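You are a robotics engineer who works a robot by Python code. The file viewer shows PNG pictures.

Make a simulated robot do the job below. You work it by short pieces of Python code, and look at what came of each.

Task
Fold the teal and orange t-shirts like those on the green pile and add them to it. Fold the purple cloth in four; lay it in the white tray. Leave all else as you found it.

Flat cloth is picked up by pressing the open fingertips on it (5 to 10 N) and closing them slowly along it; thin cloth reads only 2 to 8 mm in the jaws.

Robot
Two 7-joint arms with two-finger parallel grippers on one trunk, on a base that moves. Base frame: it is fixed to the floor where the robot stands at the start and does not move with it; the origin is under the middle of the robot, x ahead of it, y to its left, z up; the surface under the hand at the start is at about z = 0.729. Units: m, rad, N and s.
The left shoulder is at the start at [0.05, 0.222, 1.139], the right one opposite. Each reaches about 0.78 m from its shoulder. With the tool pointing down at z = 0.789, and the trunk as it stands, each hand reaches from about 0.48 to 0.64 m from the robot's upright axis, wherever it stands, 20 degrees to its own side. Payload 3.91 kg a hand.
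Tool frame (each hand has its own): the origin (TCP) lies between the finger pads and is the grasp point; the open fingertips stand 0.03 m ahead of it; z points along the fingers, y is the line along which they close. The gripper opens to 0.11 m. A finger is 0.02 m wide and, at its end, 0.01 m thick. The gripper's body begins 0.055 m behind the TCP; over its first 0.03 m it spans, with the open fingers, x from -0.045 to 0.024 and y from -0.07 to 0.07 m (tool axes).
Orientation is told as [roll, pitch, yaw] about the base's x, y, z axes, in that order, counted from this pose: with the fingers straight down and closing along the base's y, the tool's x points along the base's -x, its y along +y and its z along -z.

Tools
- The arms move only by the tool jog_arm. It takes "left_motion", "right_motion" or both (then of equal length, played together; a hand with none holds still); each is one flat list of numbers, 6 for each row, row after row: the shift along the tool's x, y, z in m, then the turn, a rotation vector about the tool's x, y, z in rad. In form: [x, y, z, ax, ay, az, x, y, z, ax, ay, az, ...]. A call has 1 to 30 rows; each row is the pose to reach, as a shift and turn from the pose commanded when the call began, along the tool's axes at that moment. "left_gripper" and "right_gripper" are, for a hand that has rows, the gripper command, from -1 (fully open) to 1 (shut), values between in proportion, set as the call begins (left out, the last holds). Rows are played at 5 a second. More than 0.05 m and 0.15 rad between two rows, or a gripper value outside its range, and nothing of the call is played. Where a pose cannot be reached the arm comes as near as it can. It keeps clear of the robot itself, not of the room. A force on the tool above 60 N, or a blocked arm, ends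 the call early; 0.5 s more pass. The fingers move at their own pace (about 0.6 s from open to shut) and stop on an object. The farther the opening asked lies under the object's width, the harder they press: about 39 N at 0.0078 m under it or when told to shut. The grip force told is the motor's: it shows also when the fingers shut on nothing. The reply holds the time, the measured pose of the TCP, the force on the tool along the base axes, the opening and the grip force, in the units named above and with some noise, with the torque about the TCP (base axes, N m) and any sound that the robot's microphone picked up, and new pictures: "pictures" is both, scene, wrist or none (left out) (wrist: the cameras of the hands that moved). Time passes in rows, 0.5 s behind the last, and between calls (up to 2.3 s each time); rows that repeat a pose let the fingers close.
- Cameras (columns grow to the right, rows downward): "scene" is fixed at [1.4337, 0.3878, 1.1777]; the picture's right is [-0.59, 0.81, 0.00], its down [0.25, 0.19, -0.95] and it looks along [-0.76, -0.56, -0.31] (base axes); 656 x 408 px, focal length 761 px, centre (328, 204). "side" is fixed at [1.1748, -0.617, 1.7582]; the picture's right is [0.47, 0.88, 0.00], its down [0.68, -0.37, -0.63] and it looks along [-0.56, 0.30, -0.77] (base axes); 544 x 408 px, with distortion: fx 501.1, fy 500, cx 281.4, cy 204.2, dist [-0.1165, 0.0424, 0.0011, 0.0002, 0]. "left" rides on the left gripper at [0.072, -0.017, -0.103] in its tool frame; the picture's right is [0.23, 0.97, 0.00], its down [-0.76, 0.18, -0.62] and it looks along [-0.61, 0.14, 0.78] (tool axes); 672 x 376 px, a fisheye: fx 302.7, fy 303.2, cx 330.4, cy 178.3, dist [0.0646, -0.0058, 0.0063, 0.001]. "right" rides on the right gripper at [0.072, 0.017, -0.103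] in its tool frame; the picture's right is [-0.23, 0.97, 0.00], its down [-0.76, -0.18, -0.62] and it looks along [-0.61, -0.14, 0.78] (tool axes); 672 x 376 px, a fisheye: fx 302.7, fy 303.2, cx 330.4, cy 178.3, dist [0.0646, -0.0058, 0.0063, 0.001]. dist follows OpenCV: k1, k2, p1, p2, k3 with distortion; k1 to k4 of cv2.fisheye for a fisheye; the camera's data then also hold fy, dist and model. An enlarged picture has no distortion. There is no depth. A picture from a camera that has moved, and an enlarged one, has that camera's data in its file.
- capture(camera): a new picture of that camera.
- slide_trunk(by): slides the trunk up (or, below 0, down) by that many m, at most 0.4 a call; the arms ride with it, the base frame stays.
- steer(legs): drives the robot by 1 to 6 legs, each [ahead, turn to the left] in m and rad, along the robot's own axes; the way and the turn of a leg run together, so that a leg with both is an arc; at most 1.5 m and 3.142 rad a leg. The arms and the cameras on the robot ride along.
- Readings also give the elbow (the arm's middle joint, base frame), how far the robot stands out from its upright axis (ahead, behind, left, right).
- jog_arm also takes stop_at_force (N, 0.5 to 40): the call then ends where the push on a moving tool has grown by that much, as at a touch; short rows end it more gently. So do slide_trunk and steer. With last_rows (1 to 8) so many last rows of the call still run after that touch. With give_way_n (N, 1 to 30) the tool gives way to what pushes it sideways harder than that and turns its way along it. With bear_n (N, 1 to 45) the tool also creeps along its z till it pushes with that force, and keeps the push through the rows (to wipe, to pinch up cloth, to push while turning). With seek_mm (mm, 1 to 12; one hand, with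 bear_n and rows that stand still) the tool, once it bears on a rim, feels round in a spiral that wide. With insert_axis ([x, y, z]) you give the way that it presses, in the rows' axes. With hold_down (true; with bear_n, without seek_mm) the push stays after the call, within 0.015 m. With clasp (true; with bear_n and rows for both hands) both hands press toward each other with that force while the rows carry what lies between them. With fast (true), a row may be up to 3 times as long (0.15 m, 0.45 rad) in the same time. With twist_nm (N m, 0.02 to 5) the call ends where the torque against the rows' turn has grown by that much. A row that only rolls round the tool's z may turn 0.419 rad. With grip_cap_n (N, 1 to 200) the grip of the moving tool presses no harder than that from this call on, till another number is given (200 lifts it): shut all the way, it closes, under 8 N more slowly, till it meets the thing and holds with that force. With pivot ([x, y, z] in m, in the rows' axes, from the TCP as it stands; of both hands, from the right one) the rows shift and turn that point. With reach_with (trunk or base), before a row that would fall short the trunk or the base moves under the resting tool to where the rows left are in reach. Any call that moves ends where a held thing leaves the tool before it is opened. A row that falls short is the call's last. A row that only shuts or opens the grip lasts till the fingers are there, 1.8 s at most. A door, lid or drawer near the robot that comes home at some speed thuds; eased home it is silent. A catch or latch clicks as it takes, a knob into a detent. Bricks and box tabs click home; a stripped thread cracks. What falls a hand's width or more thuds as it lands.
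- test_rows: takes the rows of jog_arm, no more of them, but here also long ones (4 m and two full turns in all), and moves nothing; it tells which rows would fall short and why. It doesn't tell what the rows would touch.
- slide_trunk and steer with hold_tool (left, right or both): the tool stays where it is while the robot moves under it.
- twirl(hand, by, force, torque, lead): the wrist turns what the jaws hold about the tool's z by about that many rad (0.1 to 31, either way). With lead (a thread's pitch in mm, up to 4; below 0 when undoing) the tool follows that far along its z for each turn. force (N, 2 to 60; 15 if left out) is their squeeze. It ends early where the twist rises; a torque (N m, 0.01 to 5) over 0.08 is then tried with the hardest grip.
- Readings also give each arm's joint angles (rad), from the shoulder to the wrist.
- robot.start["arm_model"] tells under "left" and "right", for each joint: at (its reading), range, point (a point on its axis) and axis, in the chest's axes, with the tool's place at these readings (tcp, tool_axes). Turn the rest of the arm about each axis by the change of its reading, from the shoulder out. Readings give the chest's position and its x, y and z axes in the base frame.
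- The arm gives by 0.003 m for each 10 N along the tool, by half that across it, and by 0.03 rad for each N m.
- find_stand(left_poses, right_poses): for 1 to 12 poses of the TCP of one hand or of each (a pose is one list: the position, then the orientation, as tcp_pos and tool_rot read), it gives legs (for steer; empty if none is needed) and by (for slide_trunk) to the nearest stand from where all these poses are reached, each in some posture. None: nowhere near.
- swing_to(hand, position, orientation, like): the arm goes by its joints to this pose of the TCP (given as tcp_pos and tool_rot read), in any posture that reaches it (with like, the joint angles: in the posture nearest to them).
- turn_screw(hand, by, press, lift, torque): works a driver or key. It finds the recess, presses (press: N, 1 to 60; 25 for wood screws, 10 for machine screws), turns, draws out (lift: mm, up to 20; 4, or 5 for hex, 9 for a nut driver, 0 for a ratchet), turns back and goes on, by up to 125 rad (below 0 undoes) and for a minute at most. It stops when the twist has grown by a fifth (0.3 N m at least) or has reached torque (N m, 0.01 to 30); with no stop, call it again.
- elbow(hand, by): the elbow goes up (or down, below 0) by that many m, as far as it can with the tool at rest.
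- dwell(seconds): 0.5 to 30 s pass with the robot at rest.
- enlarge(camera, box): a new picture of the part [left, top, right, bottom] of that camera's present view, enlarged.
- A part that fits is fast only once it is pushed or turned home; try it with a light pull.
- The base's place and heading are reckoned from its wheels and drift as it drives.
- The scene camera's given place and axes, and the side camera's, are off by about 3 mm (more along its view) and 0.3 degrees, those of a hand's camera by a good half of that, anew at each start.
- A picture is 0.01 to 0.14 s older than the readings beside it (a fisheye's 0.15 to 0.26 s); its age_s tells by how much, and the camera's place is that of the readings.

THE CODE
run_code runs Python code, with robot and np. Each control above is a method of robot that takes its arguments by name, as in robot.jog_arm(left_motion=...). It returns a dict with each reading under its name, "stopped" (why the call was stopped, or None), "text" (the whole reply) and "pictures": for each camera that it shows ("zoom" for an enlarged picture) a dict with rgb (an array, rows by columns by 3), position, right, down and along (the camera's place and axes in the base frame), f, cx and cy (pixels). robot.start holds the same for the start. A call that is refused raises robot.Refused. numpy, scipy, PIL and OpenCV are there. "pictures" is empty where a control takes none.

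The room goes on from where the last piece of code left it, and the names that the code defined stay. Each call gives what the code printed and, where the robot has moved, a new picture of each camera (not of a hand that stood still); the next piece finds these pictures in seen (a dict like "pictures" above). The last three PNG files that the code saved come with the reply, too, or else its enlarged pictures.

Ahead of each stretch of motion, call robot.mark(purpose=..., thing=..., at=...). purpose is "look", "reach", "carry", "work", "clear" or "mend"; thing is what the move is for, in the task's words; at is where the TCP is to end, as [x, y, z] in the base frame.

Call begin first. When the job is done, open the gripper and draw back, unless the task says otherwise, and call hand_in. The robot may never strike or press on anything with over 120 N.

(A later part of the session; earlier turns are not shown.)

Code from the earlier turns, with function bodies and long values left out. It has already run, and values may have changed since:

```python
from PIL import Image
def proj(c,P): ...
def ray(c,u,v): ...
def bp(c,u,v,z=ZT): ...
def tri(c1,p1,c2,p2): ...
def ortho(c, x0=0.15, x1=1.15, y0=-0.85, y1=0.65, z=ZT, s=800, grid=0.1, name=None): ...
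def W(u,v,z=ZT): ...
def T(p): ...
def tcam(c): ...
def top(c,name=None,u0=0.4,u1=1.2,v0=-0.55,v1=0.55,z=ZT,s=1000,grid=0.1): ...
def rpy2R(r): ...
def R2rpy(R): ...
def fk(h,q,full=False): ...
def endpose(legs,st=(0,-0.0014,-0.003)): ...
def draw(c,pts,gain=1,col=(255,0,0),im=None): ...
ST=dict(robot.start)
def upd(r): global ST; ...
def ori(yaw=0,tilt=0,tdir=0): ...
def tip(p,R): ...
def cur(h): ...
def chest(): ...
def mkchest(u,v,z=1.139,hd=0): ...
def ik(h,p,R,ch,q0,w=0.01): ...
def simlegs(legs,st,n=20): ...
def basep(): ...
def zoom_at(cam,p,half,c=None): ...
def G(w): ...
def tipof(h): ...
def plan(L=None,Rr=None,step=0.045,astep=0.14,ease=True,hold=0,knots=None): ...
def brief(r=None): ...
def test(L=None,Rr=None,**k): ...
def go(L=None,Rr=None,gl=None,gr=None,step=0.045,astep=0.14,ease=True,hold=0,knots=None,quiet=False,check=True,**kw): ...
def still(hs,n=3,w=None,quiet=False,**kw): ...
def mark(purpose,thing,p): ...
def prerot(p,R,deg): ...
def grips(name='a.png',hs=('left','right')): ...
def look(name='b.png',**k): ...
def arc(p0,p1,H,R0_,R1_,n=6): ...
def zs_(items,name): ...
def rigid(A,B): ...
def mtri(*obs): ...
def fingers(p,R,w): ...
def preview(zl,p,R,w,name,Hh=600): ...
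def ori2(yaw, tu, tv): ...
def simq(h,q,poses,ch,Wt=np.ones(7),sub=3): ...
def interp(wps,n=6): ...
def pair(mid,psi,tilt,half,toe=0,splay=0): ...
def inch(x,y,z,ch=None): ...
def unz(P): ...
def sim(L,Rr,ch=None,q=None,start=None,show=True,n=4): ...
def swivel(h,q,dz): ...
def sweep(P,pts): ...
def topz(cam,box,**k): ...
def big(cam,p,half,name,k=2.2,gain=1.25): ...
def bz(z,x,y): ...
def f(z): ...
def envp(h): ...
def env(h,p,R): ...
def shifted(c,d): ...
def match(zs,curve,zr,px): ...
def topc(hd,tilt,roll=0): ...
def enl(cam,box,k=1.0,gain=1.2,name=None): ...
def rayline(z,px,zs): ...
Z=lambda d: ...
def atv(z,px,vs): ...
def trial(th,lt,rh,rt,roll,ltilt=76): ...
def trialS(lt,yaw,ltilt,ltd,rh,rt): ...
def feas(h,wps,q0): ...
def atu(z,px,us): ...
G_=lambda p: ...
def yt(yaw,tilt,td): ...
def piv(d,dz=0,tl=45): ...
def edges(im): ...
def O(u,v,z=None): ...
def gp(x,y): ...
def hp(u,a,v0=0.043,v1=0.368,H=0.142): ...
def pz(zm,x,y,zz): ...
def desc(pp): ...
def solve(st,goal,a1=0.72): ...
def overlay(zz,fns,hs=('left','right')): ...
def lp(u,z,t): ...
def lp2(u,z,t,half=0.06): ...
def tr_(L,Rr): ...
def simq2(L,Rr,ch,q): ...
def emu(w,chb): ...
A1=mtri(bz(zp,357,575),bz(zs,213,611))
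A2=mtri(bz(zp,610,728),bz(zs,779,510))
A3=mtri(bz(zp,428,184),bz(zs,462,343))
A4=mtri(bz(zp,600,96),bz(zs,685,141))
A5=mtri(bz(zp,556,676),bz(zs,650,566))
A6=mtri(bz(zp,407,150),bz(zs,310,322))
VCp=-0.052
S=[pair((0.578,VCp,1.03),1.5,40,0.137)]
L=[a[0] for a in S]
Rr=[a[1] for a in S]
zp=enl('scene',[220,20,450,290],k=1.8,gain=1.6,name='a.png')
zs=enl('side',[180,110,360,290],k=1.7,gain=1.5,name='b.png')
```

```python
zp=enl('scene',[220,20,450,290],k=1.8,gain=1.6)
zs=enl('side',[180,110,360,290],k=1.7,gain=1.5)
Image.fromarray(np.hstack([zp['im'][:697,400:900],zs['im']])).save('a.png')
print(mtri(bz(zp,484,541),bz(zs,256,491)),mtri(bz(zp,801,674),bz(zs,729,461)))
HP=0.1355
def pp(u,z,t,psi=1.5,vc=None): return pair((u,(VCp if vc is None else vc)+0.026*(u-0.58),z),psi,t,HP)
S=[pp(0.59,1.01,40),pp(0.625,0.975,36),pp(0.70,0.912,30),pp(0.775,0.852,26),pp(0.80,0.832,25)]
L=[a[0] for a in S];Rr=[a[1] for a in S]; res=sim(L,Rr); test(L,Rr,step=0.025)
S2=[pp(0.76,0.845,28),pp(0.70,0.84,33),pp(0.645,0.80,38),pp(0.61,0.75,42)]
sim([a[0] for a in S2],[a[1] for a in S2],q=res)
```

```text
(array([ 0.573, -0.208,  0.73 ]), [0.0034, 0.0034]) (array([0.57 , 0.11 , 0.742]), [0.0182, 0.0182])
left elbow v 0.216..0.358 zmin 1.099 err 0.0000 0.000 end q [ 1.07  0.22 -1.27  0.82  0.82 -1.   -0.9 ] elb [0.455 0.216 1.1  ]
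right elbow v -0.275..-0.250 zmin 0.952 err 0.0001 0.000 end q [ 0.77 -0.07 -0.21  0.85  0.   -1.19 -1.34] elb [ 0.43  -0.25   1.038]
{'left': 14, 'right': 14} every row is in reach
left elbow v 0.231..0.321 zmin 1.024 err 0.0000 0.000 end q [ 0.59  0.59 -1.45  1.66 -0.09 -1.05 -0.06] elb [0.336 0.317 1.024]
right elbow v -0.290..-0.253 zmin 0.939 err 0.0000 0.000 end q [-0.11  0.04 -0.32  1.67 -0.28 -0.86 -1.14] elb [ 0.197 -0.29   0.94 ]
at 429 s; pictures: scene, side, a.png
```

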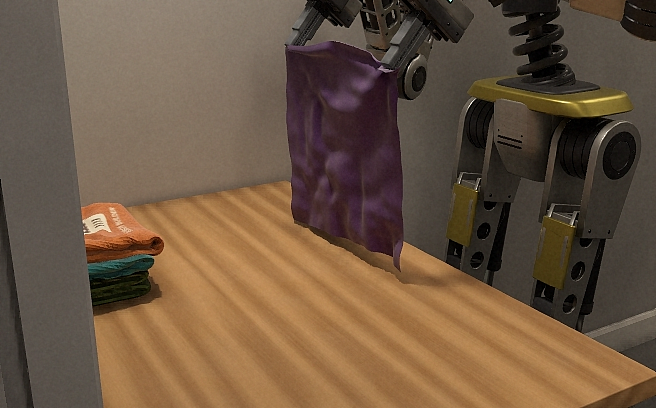

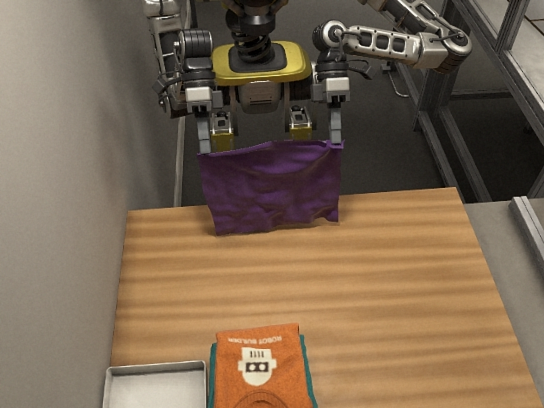

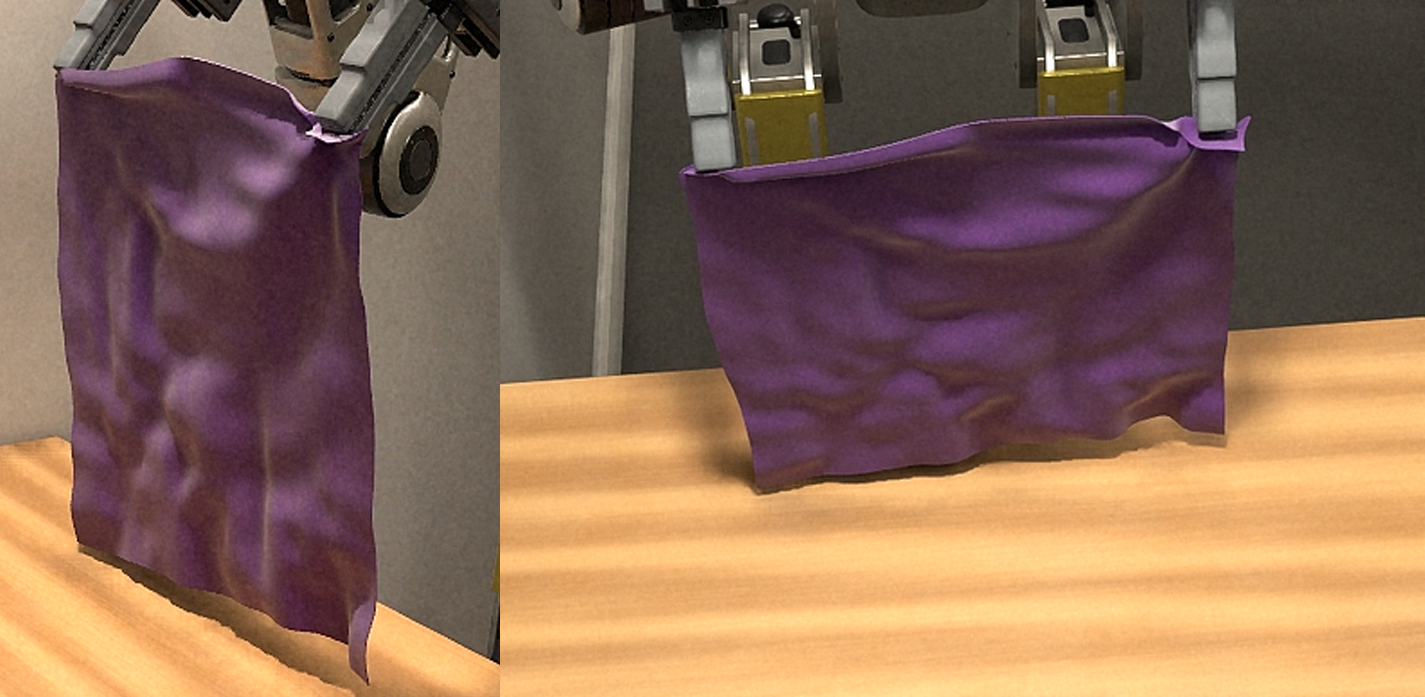

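```python
mark('work','purple cloth',(0.80,-0.046,0.835))
S=[pp(0.596,1.016,40),pp(0.628,0.985,37),pp(0.70,0.92,30),pp(0.772,0.858,26),pp(0.80,0.836,25)]
L=[a[0] for a in S];Rr=[a[1] for a in S]
r=go(L,Rr,step=0.022)
zp=enl('scene',[130,120,430,320],k=1.8,gain=1.5,name='a.png')
c=look('b.png',u0=0.45,u1=0.9,v0=-0.3,v1=0.2,s=1800,grid=0.05)
```

```text
left tip [0.796 0.089 0.835] w 0.0019 F [-0.6 -3.5  1.2] elb [0.454 0.217 1.099] q [ 1.06  0.22 -1.24  0.83  0.81 -1.02 -0.91]
right tip [ 0.804 -0.183  0.838] w 0.0015 F [-1.5  2.3 -1. ] elb [ 0.429 -0.252  1.038] q [ 0.77 -0.06 -0.22  0.87  0.01 -1.21 -1.34]
t 432.5 chest [ 0.153 -0.062  1.238] hd 2.1
  >> ["left joints allow a turn about the tool's z of: [2.269, -4.538]", "right joints allow a turn about the tool's z of: [2.618, -1.92]"]
at 432 s; pictures: scene, right, left, side, a.png, b.png
```

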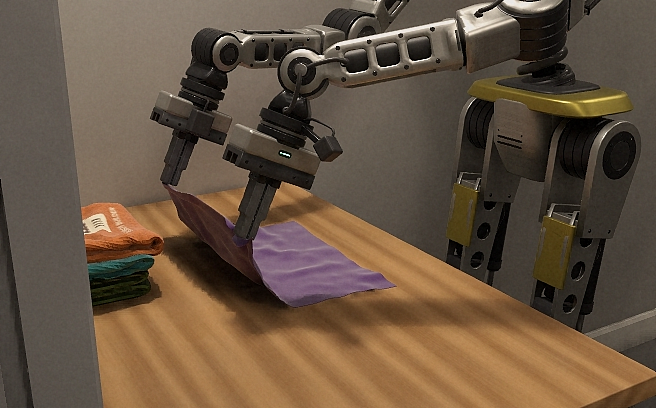

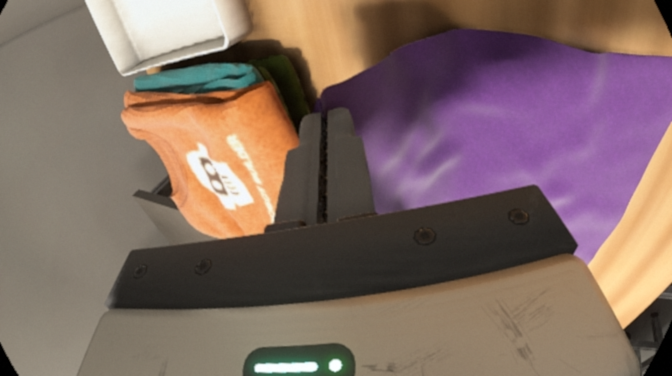

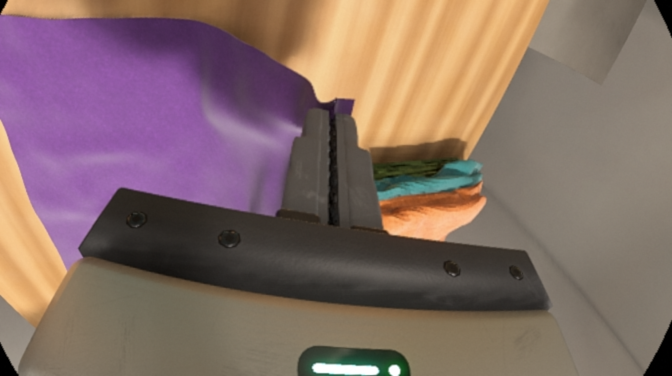

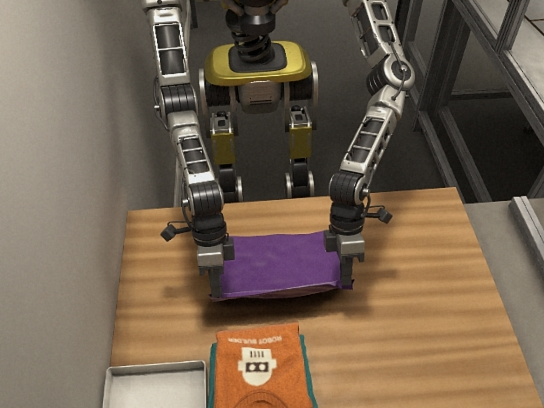

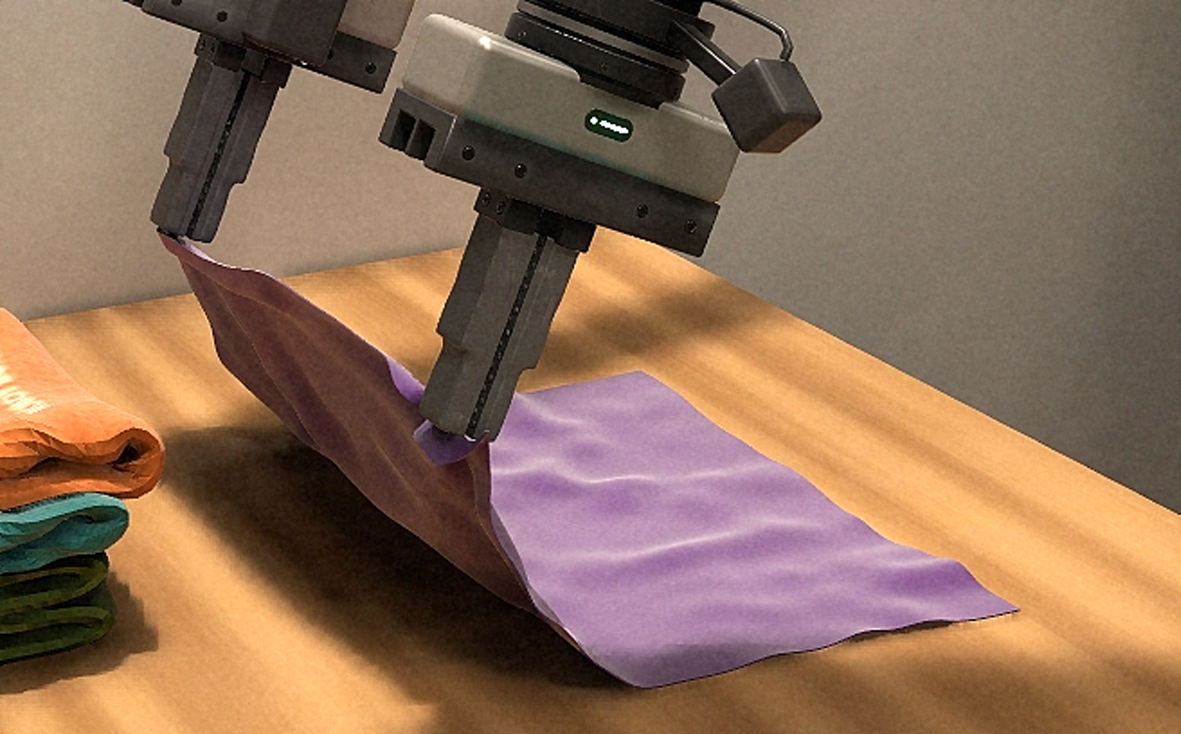

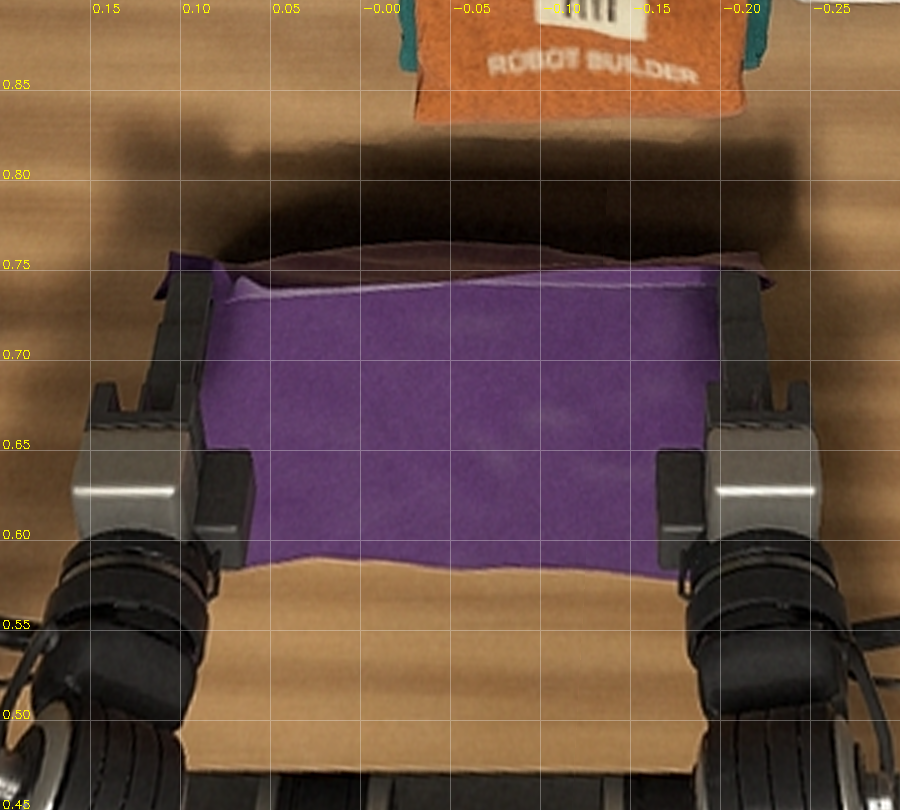

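```python
print(pz(zp,1018,610,0.731),pz(zp,638,371,0.731),pz(zp,640,686,0.731))
HP=0.1338
mark('work','purple cloth',(0.605,-0.051,0.742))
S=[pp(0.765,0.832,27,psi=0.8),pp(0.71,0.828,32,psi=0.5),pp(0.66,0.80,38,psi=0.3),pp(0.628,0.768,42,psi=0.3)]
L=[a[0] for a in S];Rr=[a[1] for a in S]
r=go(L,Rr,step=0.022)
zp=enl('scene',[200,170,450,330],k=1.8,gain=1.5,name='a.png')
zL=enl('left',[120,0,450,200],k=1.3,gain=1.3); zR=enl('right',[210,0,540,200],k=1.3,gain=1.3)
Image.fromarray(np.hstack([zL['im'],zR['im']])).save('b.png')
c=look('c.png',u0=0.45,u1=0.9,v0=-0.3,v1=0.2,s=1800,grid=0.05)
```

```text
[0.584 0.116 0.731] [ 0.579 -0.201  0.731] [0.741 0.099 0.731]
left tip [0.627 0.085 0.769] w 0.0015 F [ 1.5 -0.4 -0.1] elb [0.343 0.318 1.03 ] q [ 0.62  0.6  -1.4   1.66 -0.02 -1.04 -0.15]
right tip [ 0.628 -0.186  0.767] w 0.0015 F [-2.1  1.5 -0.5] elb [ 0.211 -0.286  0.939] q [-0.06  0.03 -0.32  1.68 -0.27 -0.93 -1.14]
t 435.2 chest [ 0.153 -0.062  1.238] hd 2.1
  >> ["left joints allow a turn about the tool's z of: [3.84, -3.142]", "right joints allow a turn about the tool's z of: [0.0, -3.84]"]
at 435 s; pictures: scene, right, left, side, a.png, b.png, c.png
```

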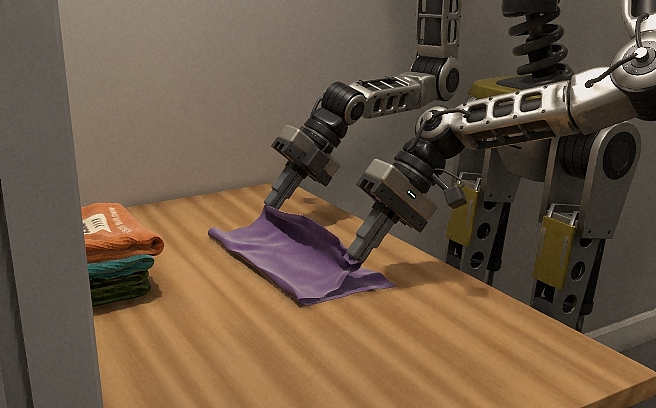

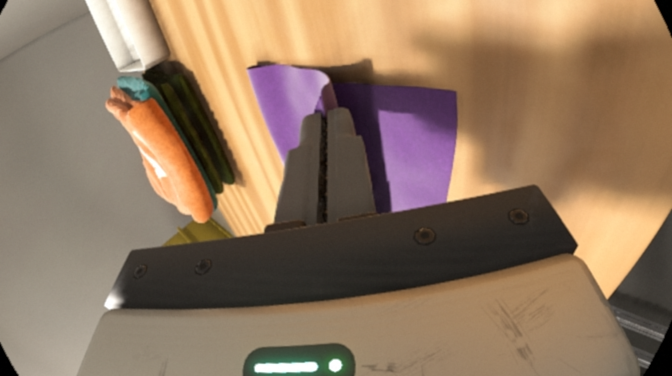

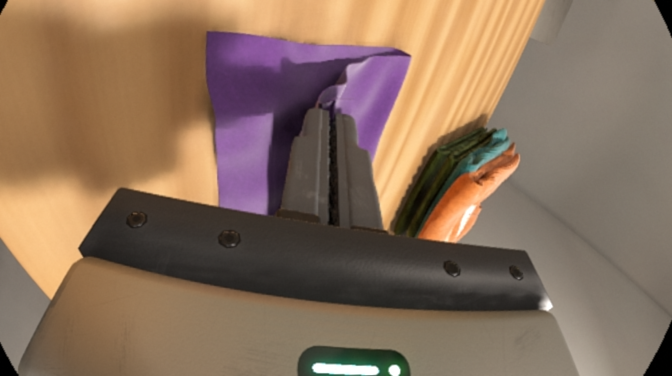

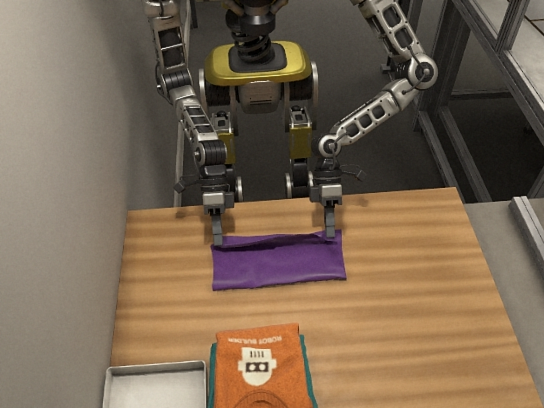

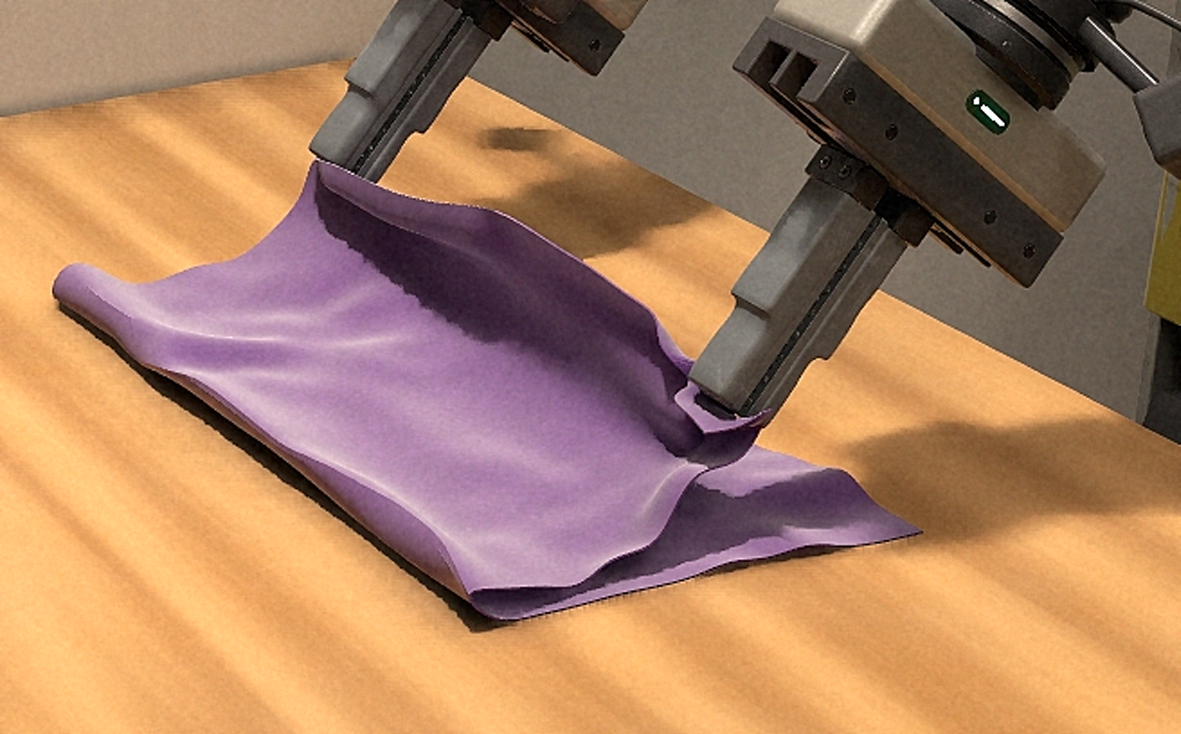

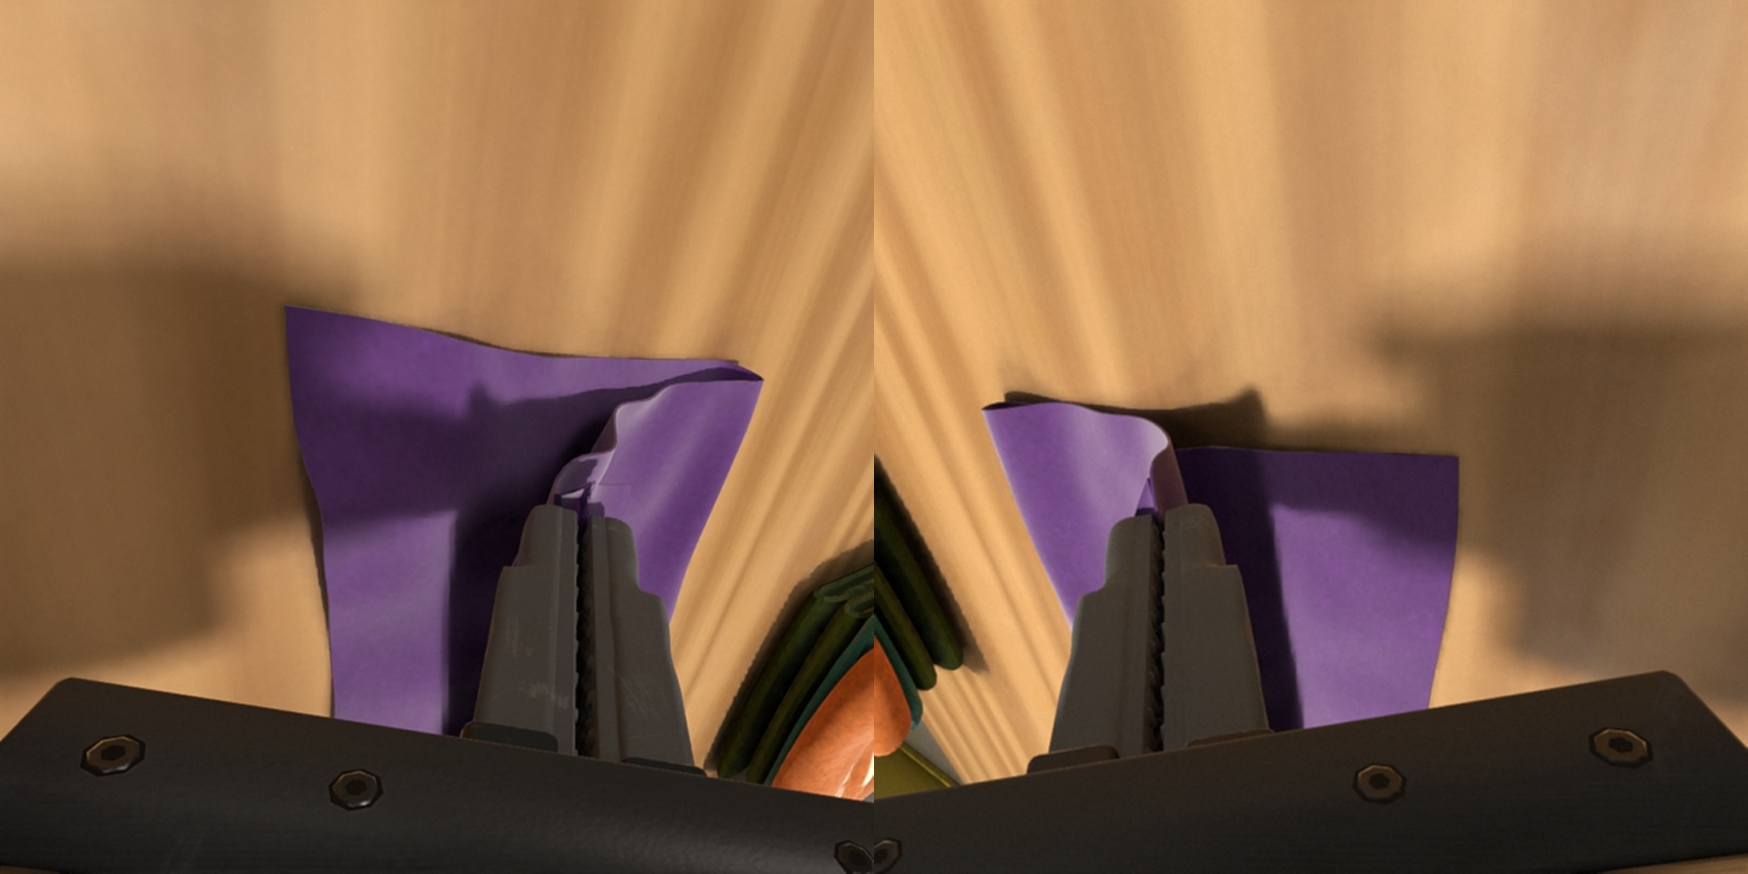

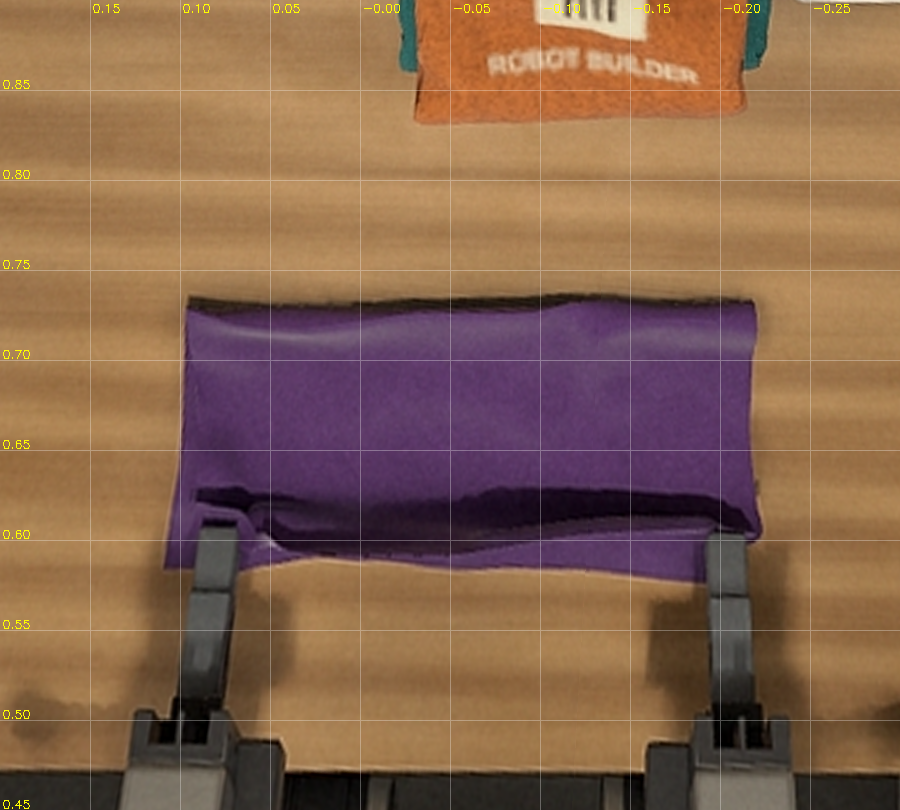

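```python
print('L corner',pz(zL,286,306,0.7305),'edge',pz(zL,520,350,0.731),'fold',pz(zL,763,380,0.736))
print('R corner',pz(zR,584,457,0.7305),'edge',pz(zR,340,447,0.731),'fold',pz(zR,109,409,0.738))
print('held L corner',mtri(bz(zL,630,485),bz(zp,705,434)), 'ridge end',mtri(bz(zL,560,494),bz(zp,772,409)))
```

```text
L corner [0.576 0.123 0.73 ] edge [0.631 0.117 0.731] fold [0.736 0.11  0.736]
R corner [ 0.578 -0.197  0.73 ] edge [ 0.644 -0.193  0.731] fold [ 0.742 -0.201  0.738]
held L corner (array([0.646, 0.094, 0.766]), [0.0034, 0.0034]) ridge end (array([0.622, 0.095, 0.769]), [0.0046, 0.0046])
at 435 s; pictures: none, as the robot has not moved
```

```python
S=[pp(0.611,0.752,44,psi=0.3,vc=-0.043),pp(0.602,0.744,45,psi=0.3,vc=-0.0405)]
r=go([a[0] for a in S],[a[1] for a in S],step=0.012,quiet=True)
mark('clear','purple cloth',(0.565,-0.04,0.775))
S=[pp(0.599,0.745,45,psi=0.3,vc=-0.0405),pp(0.582,0.750,45,psi=0.3,vc=-0.0405),pp(0.562,0.772,42,psi=0.3,vc=-0.0405)]
r=go([a[0] for a in S],[a[1] for a in S],gl=0.016,gr=0.016,step=0.012)
zp=enl('scene',[200,170,450,330],k=1.8,gain=1.5,name='a.png')
c=look('c.png',u0=0.45,u1=0.9,v0=-0.3,v1=0.2,s=1800,grid=0.05)
```

```text
left tip [0.561 0.093 0.772] w 0.0158 F [0.1 2.8 0.2] elb [0.31  0.343 1.03 ] q [ 0.51  0.7  -1.44  1.87 -0.16 -1.14 -0.05]
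right tip [ 0.563 -0.175  0.771] w 0.0155 F [-2.1 -1.3 -1.4] elb [ 0.157 -0.304  0.945] q [-0.24  0.09 -0.42  1.86 -0.39 -0.96 -1.  ]
t 438.4 chest [ 0.153 -0.062  1.238] hd 2.1
  >> ["left joints allow a turn about the tool's z of: [3.84, -3.491]", "right joints allow a turn about the tool's z of: [0.0, -3.84]"]
at 438 s; pictures: scene, right, left, side, a.png, c.png
```

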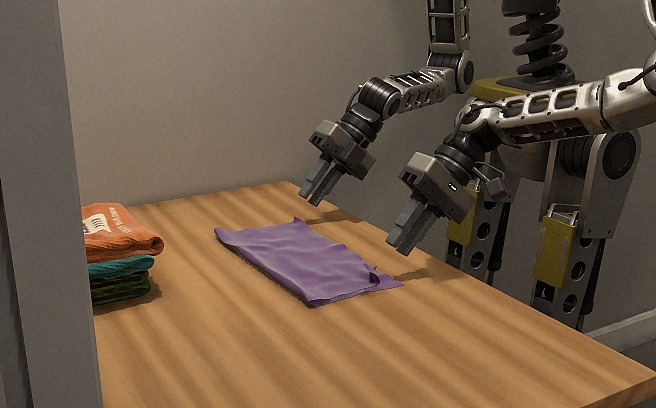

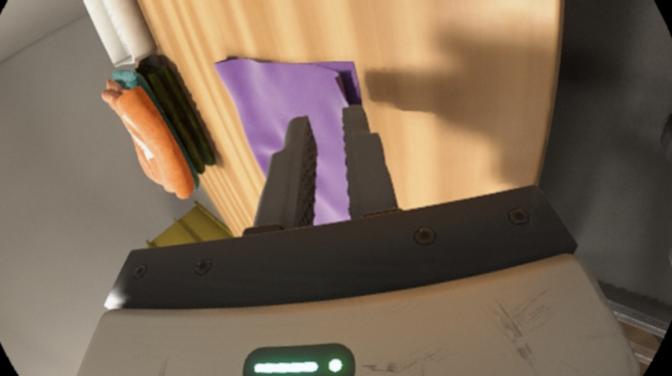

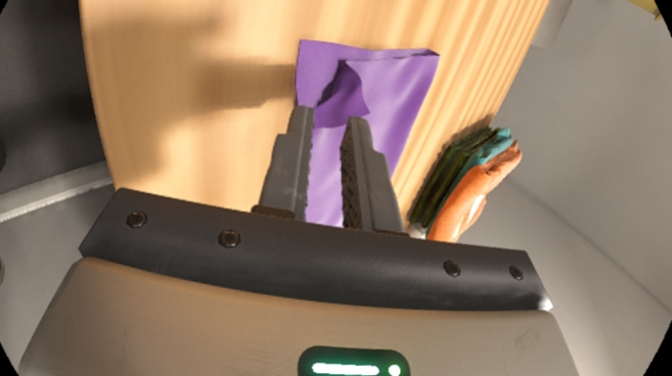

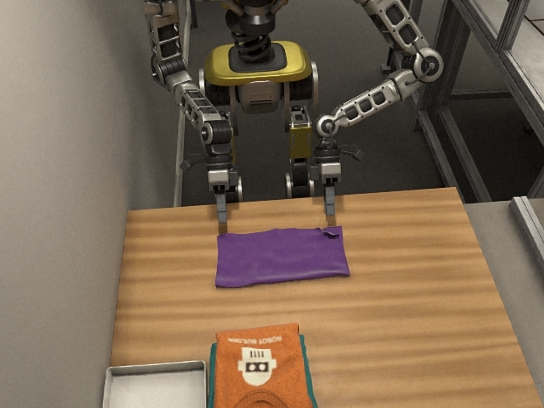

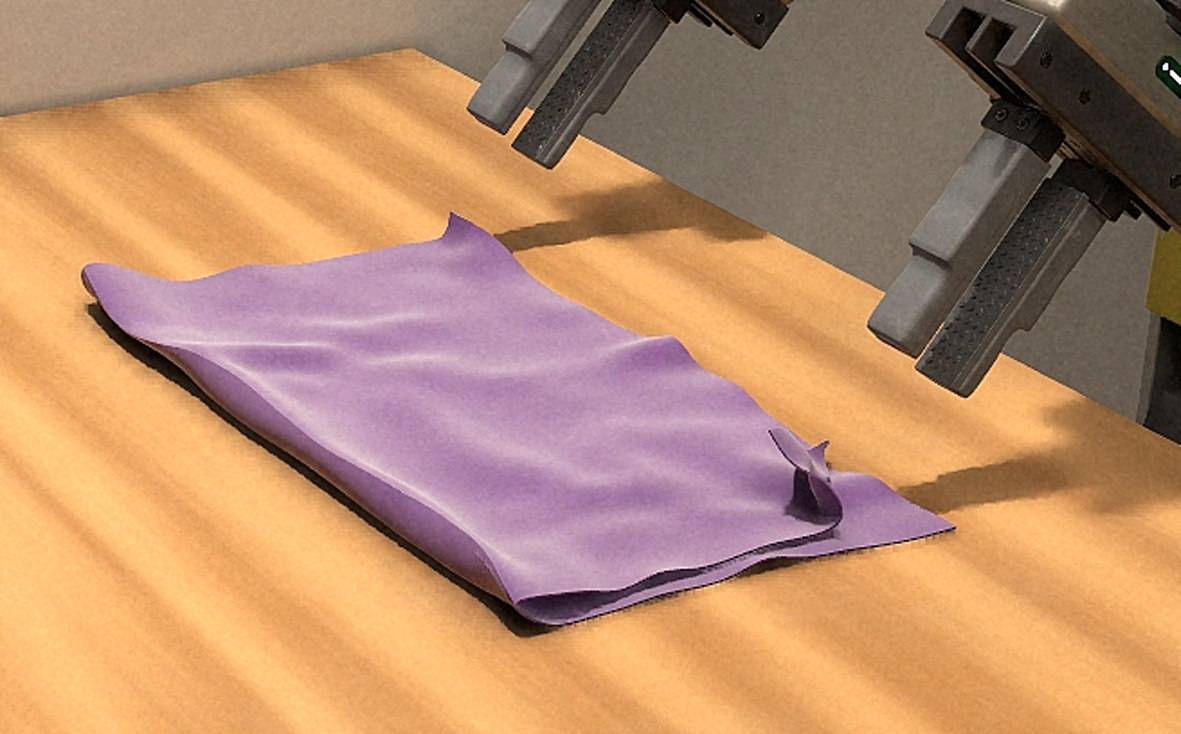

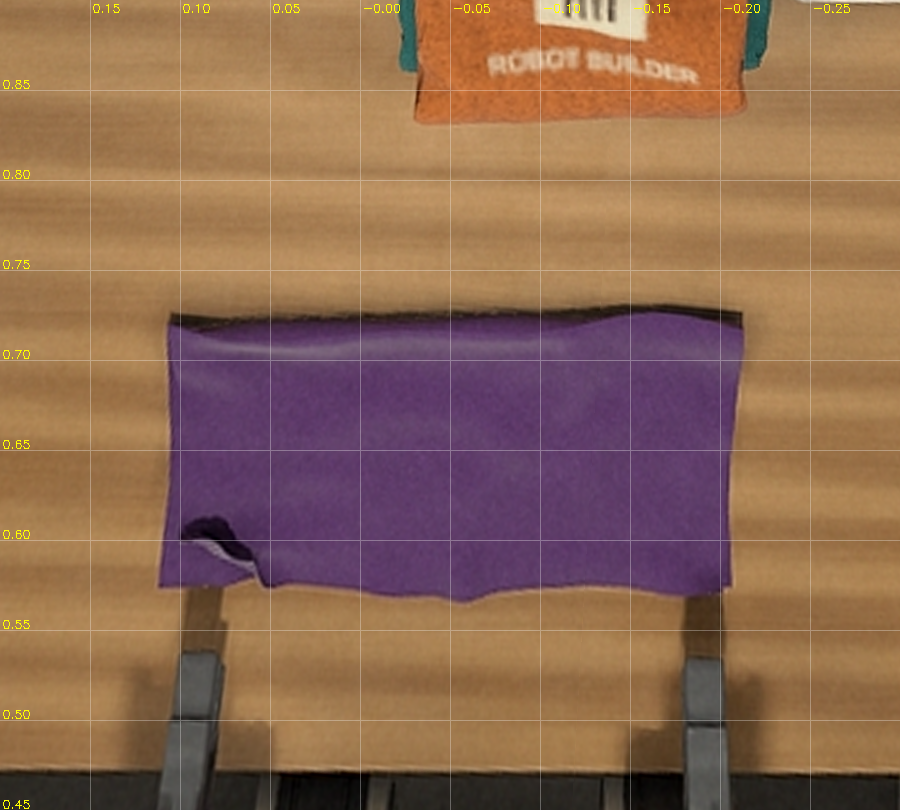

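```python
zL=enl('left',[260,10,420,140],k=1.2,gain=1.3,name='a.png')
z5=enl('scene',[345,250,415,300],k=1.5,gain=1.5,name='b.png')
z6=enl('side',[300,215,360,260],k=1.5,gain=1.8,name='c.png')
```

```text
at 438 s; pictures: a.png, b.png, c.png
```

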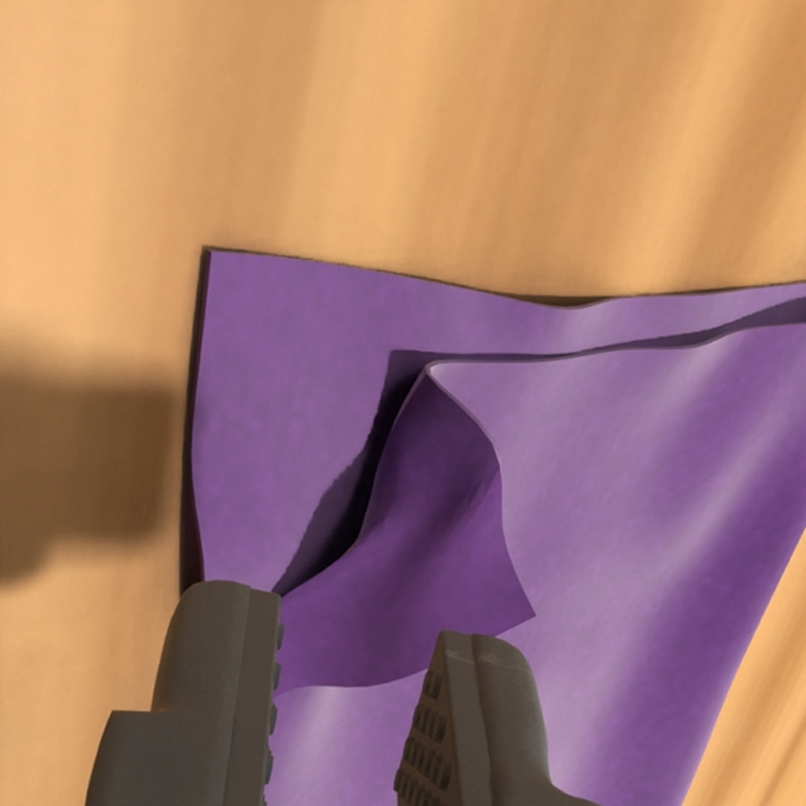

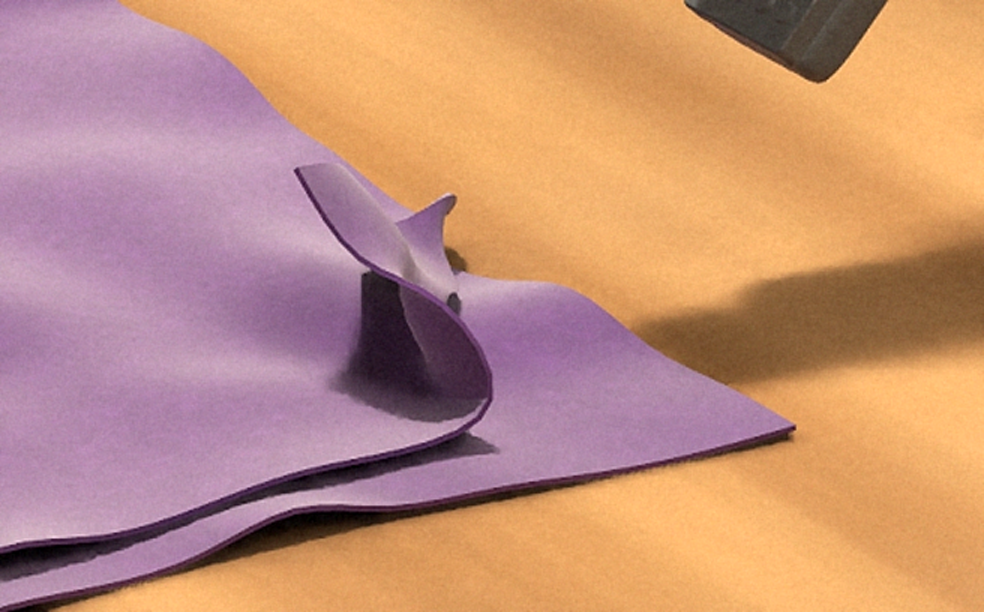

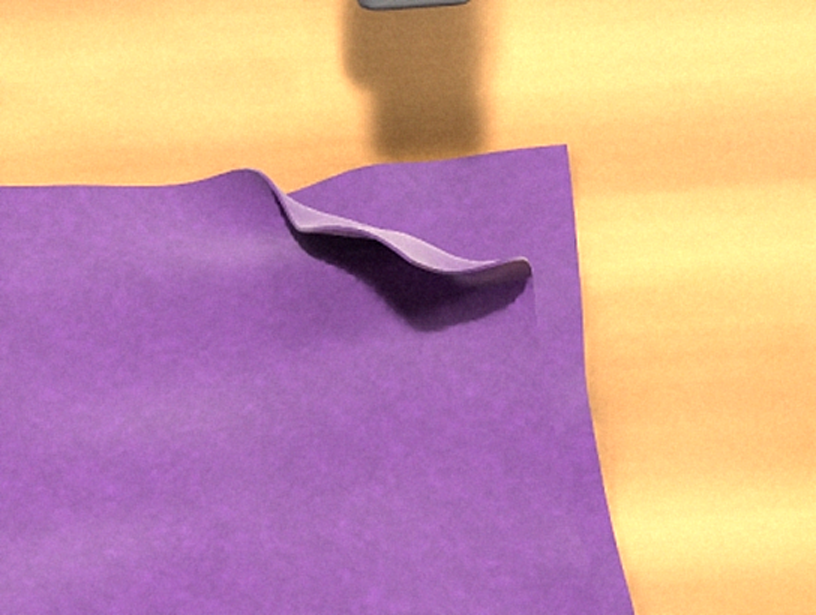

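```python
mark('work','purple cloth',(0.615,0.085,0.732))
Ri=ori(-120,2,150)
L=[((0.60,0.085,0.788),ori(-100,24,0)),((0.638,0.072,0.77),ori(-116,3,0)),((0.642,0.070,0.735),Ri)]
sim(L,None)
r=go(L,None,gl=0,step=0.03,quiet=True)
r=still(('left',),n=3,bear_n=6)
pl=tipof('left'); d=np.array([-0.866,0.5,0.035])*0.033
r=go([(pl+d,None)],None,gl=0.066,step=0.0175,ease=False,hold=2,bear_n=6)
z5=enl('scene',[300,240,430,320],k=1.5,gain=1.5,name='b.png')
zL=enl('left',[200,20,470,220],k=1.2,gain=1.3,name='a.png')
```

```text
left elbow v 0.222..0.342 zmin 1.039 err 0.0000 0.000 end q [ 0.95  0.24 -1.45  0.92  1.1  -1.23 -1.4 ] elb [0.435 0.222 1.07 ]
left tip [0.642 0.07  0.731] w 0.0 F [-0.9  0.2  5.2] elb [0.433 0.218 1.067] q [ 0.94  0.23 -1.43  0.89  1.09 -1.22 -1.42]
right tip [ 0.562 -0.175  0.771] w 0.0155 F [-2.2 -0.8 -1.5] elb [ 0.157 -0.304  0.945] q [-0.24  0.1  -0.42  1.86 -0.39 -0.96 -1.  ]
t 441.7 chest [ 0.152 -0.062  1.238] hd 2.1
  >> ["left joints allow a turn about the tool's z of: [1.571, -5.061]"]
left tip [0.615 0.085 0.731] w 0.066 F [1.6 0.6 6.5] elb [0.418 0.257 1.063] q [ 0.9   0.37 -1.44  1.12  1.05 -1.22 -1.32]
right tip [ 0.562 -0.175  0.771] w 0.0155 F [-2.  -0.8 -1.2] elb [ 0.157 -0.304  0.945] q [-0.24  0.1  -0.42  1.86 -0.39 -0.96 -1.  ]
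t 442.7 chest [ 0.153 -0.062  1.238] hd 2.1
  >> ["left joints allow a turn about the tool's z of: [1.745, -4.887]"]
at 443 s; pictures: scene, left, side, b.png, a.png
```

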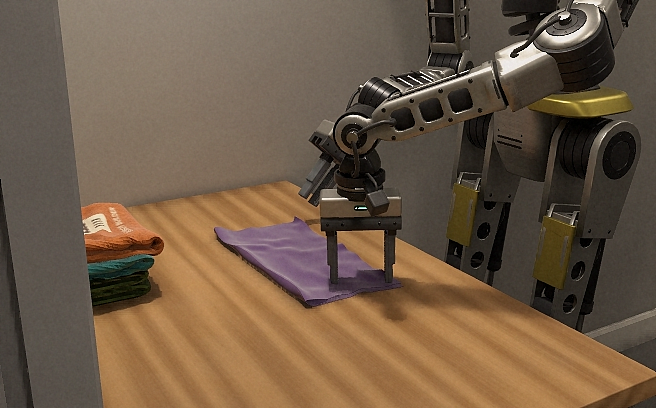

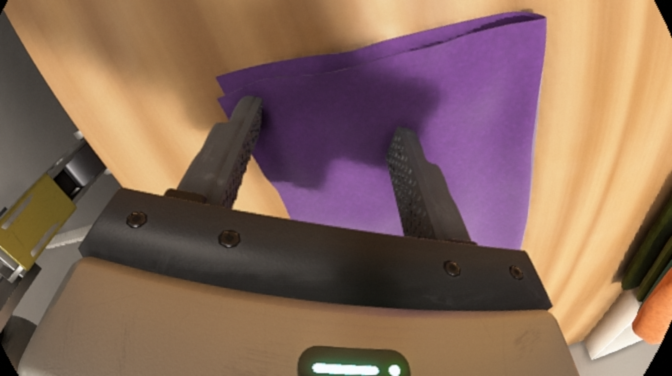

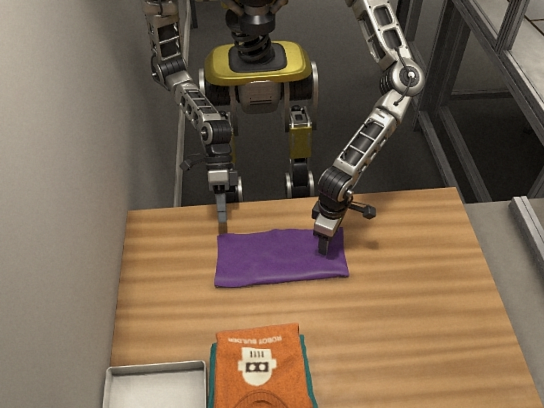

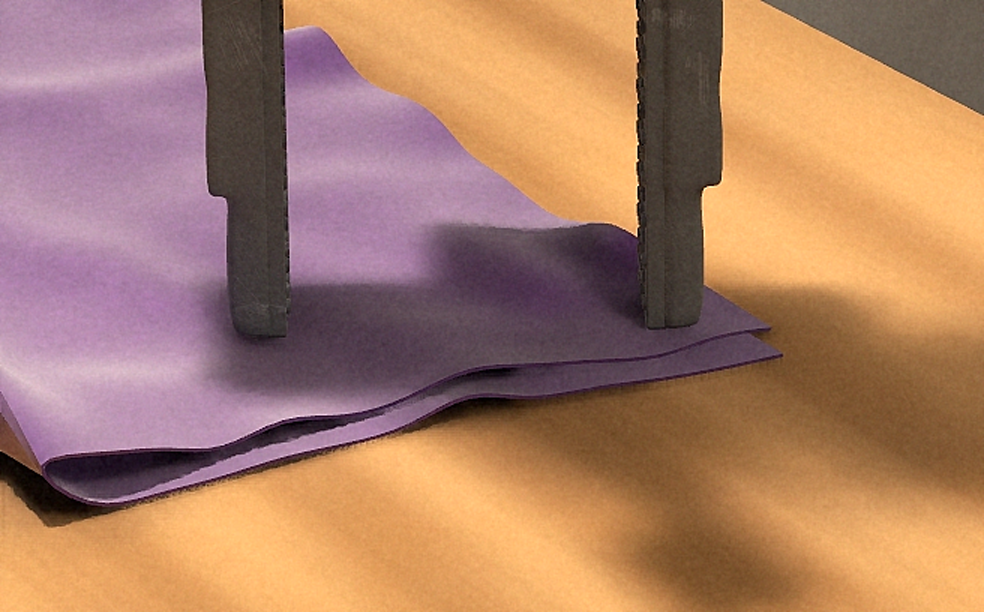

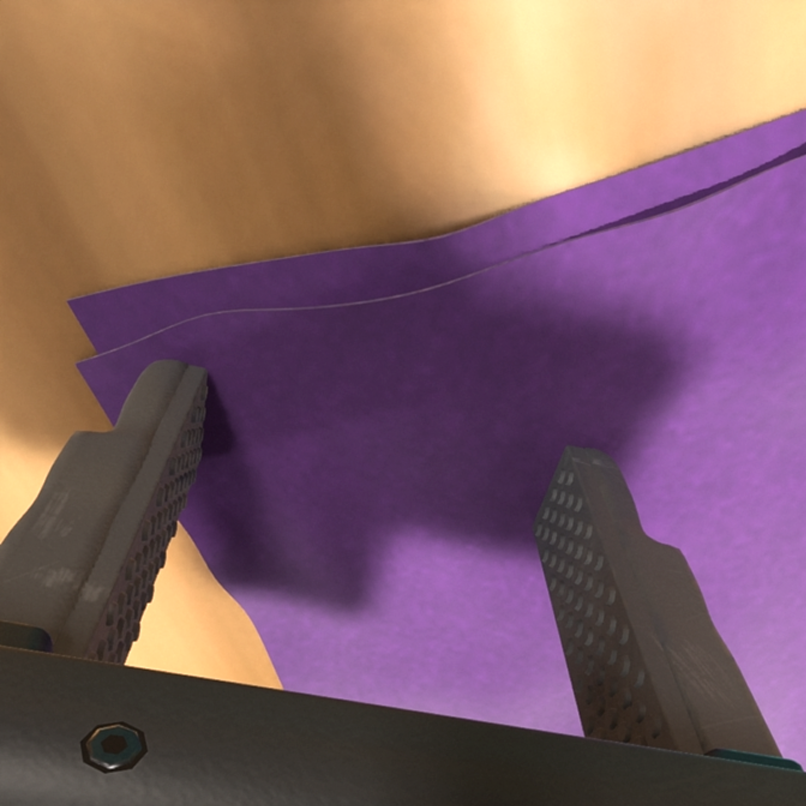

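```python
q={h:ST[h+'_joint angles'] for h in ('left','right')}
def fold2(tn,tf,tv_end):
    L=[((0.66,0.10,0.78),ori2(-150,tf,0)),((0.708,0.093,0.731),ori2(-180,tf,0)),((0.708,0.04,0.815),ori2(-180,tf+2,0)),((0.708,-0.05,0.835),ori2(-180,tf+4,0)),((0.708,-0.135,0.80),ori2(-180,tf+4,tv_end)),((0.708,-0.172,0.74),ori2(-180,tf+4,tv_end))]
    Rr=[((0.58,-0.03,0.78),ori2(45,28,0)),((0.587,0.093,0.733),ori2(0,tn,0)),((0.587,0.04,0.815),ori2(0,tn+6,0)),((0.587,-0.05,0.835),ori2(0,tn+8,0)),((0.587,-0.135,0.80),ori2(0,tn+6,tv_end)),((0.587,-0.172,0.742),ori2(0,tn+4,tv_end))]
    return L,Rr
for zt in (1.238,1.19,1.15):
  for hd in (2,):
    chb=mkchest(0.288,-0.056,zt,hd)
    for tn,tf,tve in ((15,3,0),(15,3,12)):
        L,Rr=fold2(tn,tf,tve); print('--',zt,hd,tn,tf,tve)
        qq=dict(q); out=[]
        for h,w in (('left',L),('right',Rr)):
            P,Rt=fk(h,q[h]); R=chb[1]@Rt; s=(chb[0]+chb[1]@P+0.03*R[:,2],R)
            o=simq(h,q[h],interp([s]+w,4),chb); Q=np.array([x[0] for x in o]); E=np.array([x[1] for x in o])
            print(h,'err %.3f'%max(x[2] for x in o),'q2min %.2f q4 %.2f..%.2f q6min %.2f'%(Q[:,1].min(),Q[:,3].min(),Q[:,3].max(),Q[:,5].min()),'elb v min %.3f'%E[:,1].min())
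        print(tr_(emu(L,chb),emu(Rr,chb))[:330])
```

```text
-- 1.238 2 15 3 0
left err 0.000 q2min -0.33 q4 0.71..1.76 q6min -1.40 elb v min 0.061
right err 0.000 q2min -0.40 q4 1.20..2.14 q6min -1.70 elb v min -0.356
every row is in reach
-- 1.238 2 15 3 12
left err 0.090 q2min -0.39 q4 0.49..1.76 q6min -1.46 elb v min 0.044
right err 0.000 q2min -0.40 q4 1.20..2.19 q6min -1.70 elb v min -0.380
left hand would fall short: row 6 (row 6: the arm would meet the robot's body; short by 0.049 m and 0.0 rad; the last pose is in reach with the trunk moved by -0.15 m; with reach_with the robot looks for a place from which the rows are in reach)
-- 1.19 2 15 3 0
left err 0.000 q2min -0.25 q4 0.94..1.88 q6min -1.49 elb v min 0.083
right err 0.000 q2min -0.38 q4 1.36..2.27 q6min -1.89 elb v min -0.359
every row is in reach
-- 1.19 2 15 3 12
left err 0.057 q2min -0.40 q4 0.66..1.88 q6min -1.61 elb v min 0.042
right err 0.000 q2min -0.38 q4 1.36..2.33 q6min -1.89 elb v min -0.379
left hand would fall short: row 6 (row 6: the arm would meet the robot's body; short by 0.025 m and 0.0 rad; the last pose is in reach with the trunk moved by -0.1 m; with reach_with the robot looks for a place from which the rows are in reach)
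-- 1.15 2 15 3 0
left err 0.000 q2min -0.21 q4 1.07..1.96 q6min -1.57 elb v min 0.094
right err 0.000 q2min -0.39 q4 1.47..2.36 q6min -2.01 elb v min -0.326
every row is in reach
-- 1.15 2 15 3 12
left err 0.014 q2min -0.39 q4 0.79..1.96 q6min -1.64 elb v min 0.045
right err 0.000 q2min -0.39 q4 1.47..2.43 q6min -2.01 elb v min -0.334
left hand would fall short: row 6 (row 6: joint 2 at its end (1 is at the shoulder); short by 0.009 m and 0.0 rad; the last pose is in reach with the trunk moved by -0.05 m; with reach_with the robot looks for a place from which the rows are in reach)
at 443 s; pictures: scene, side
```

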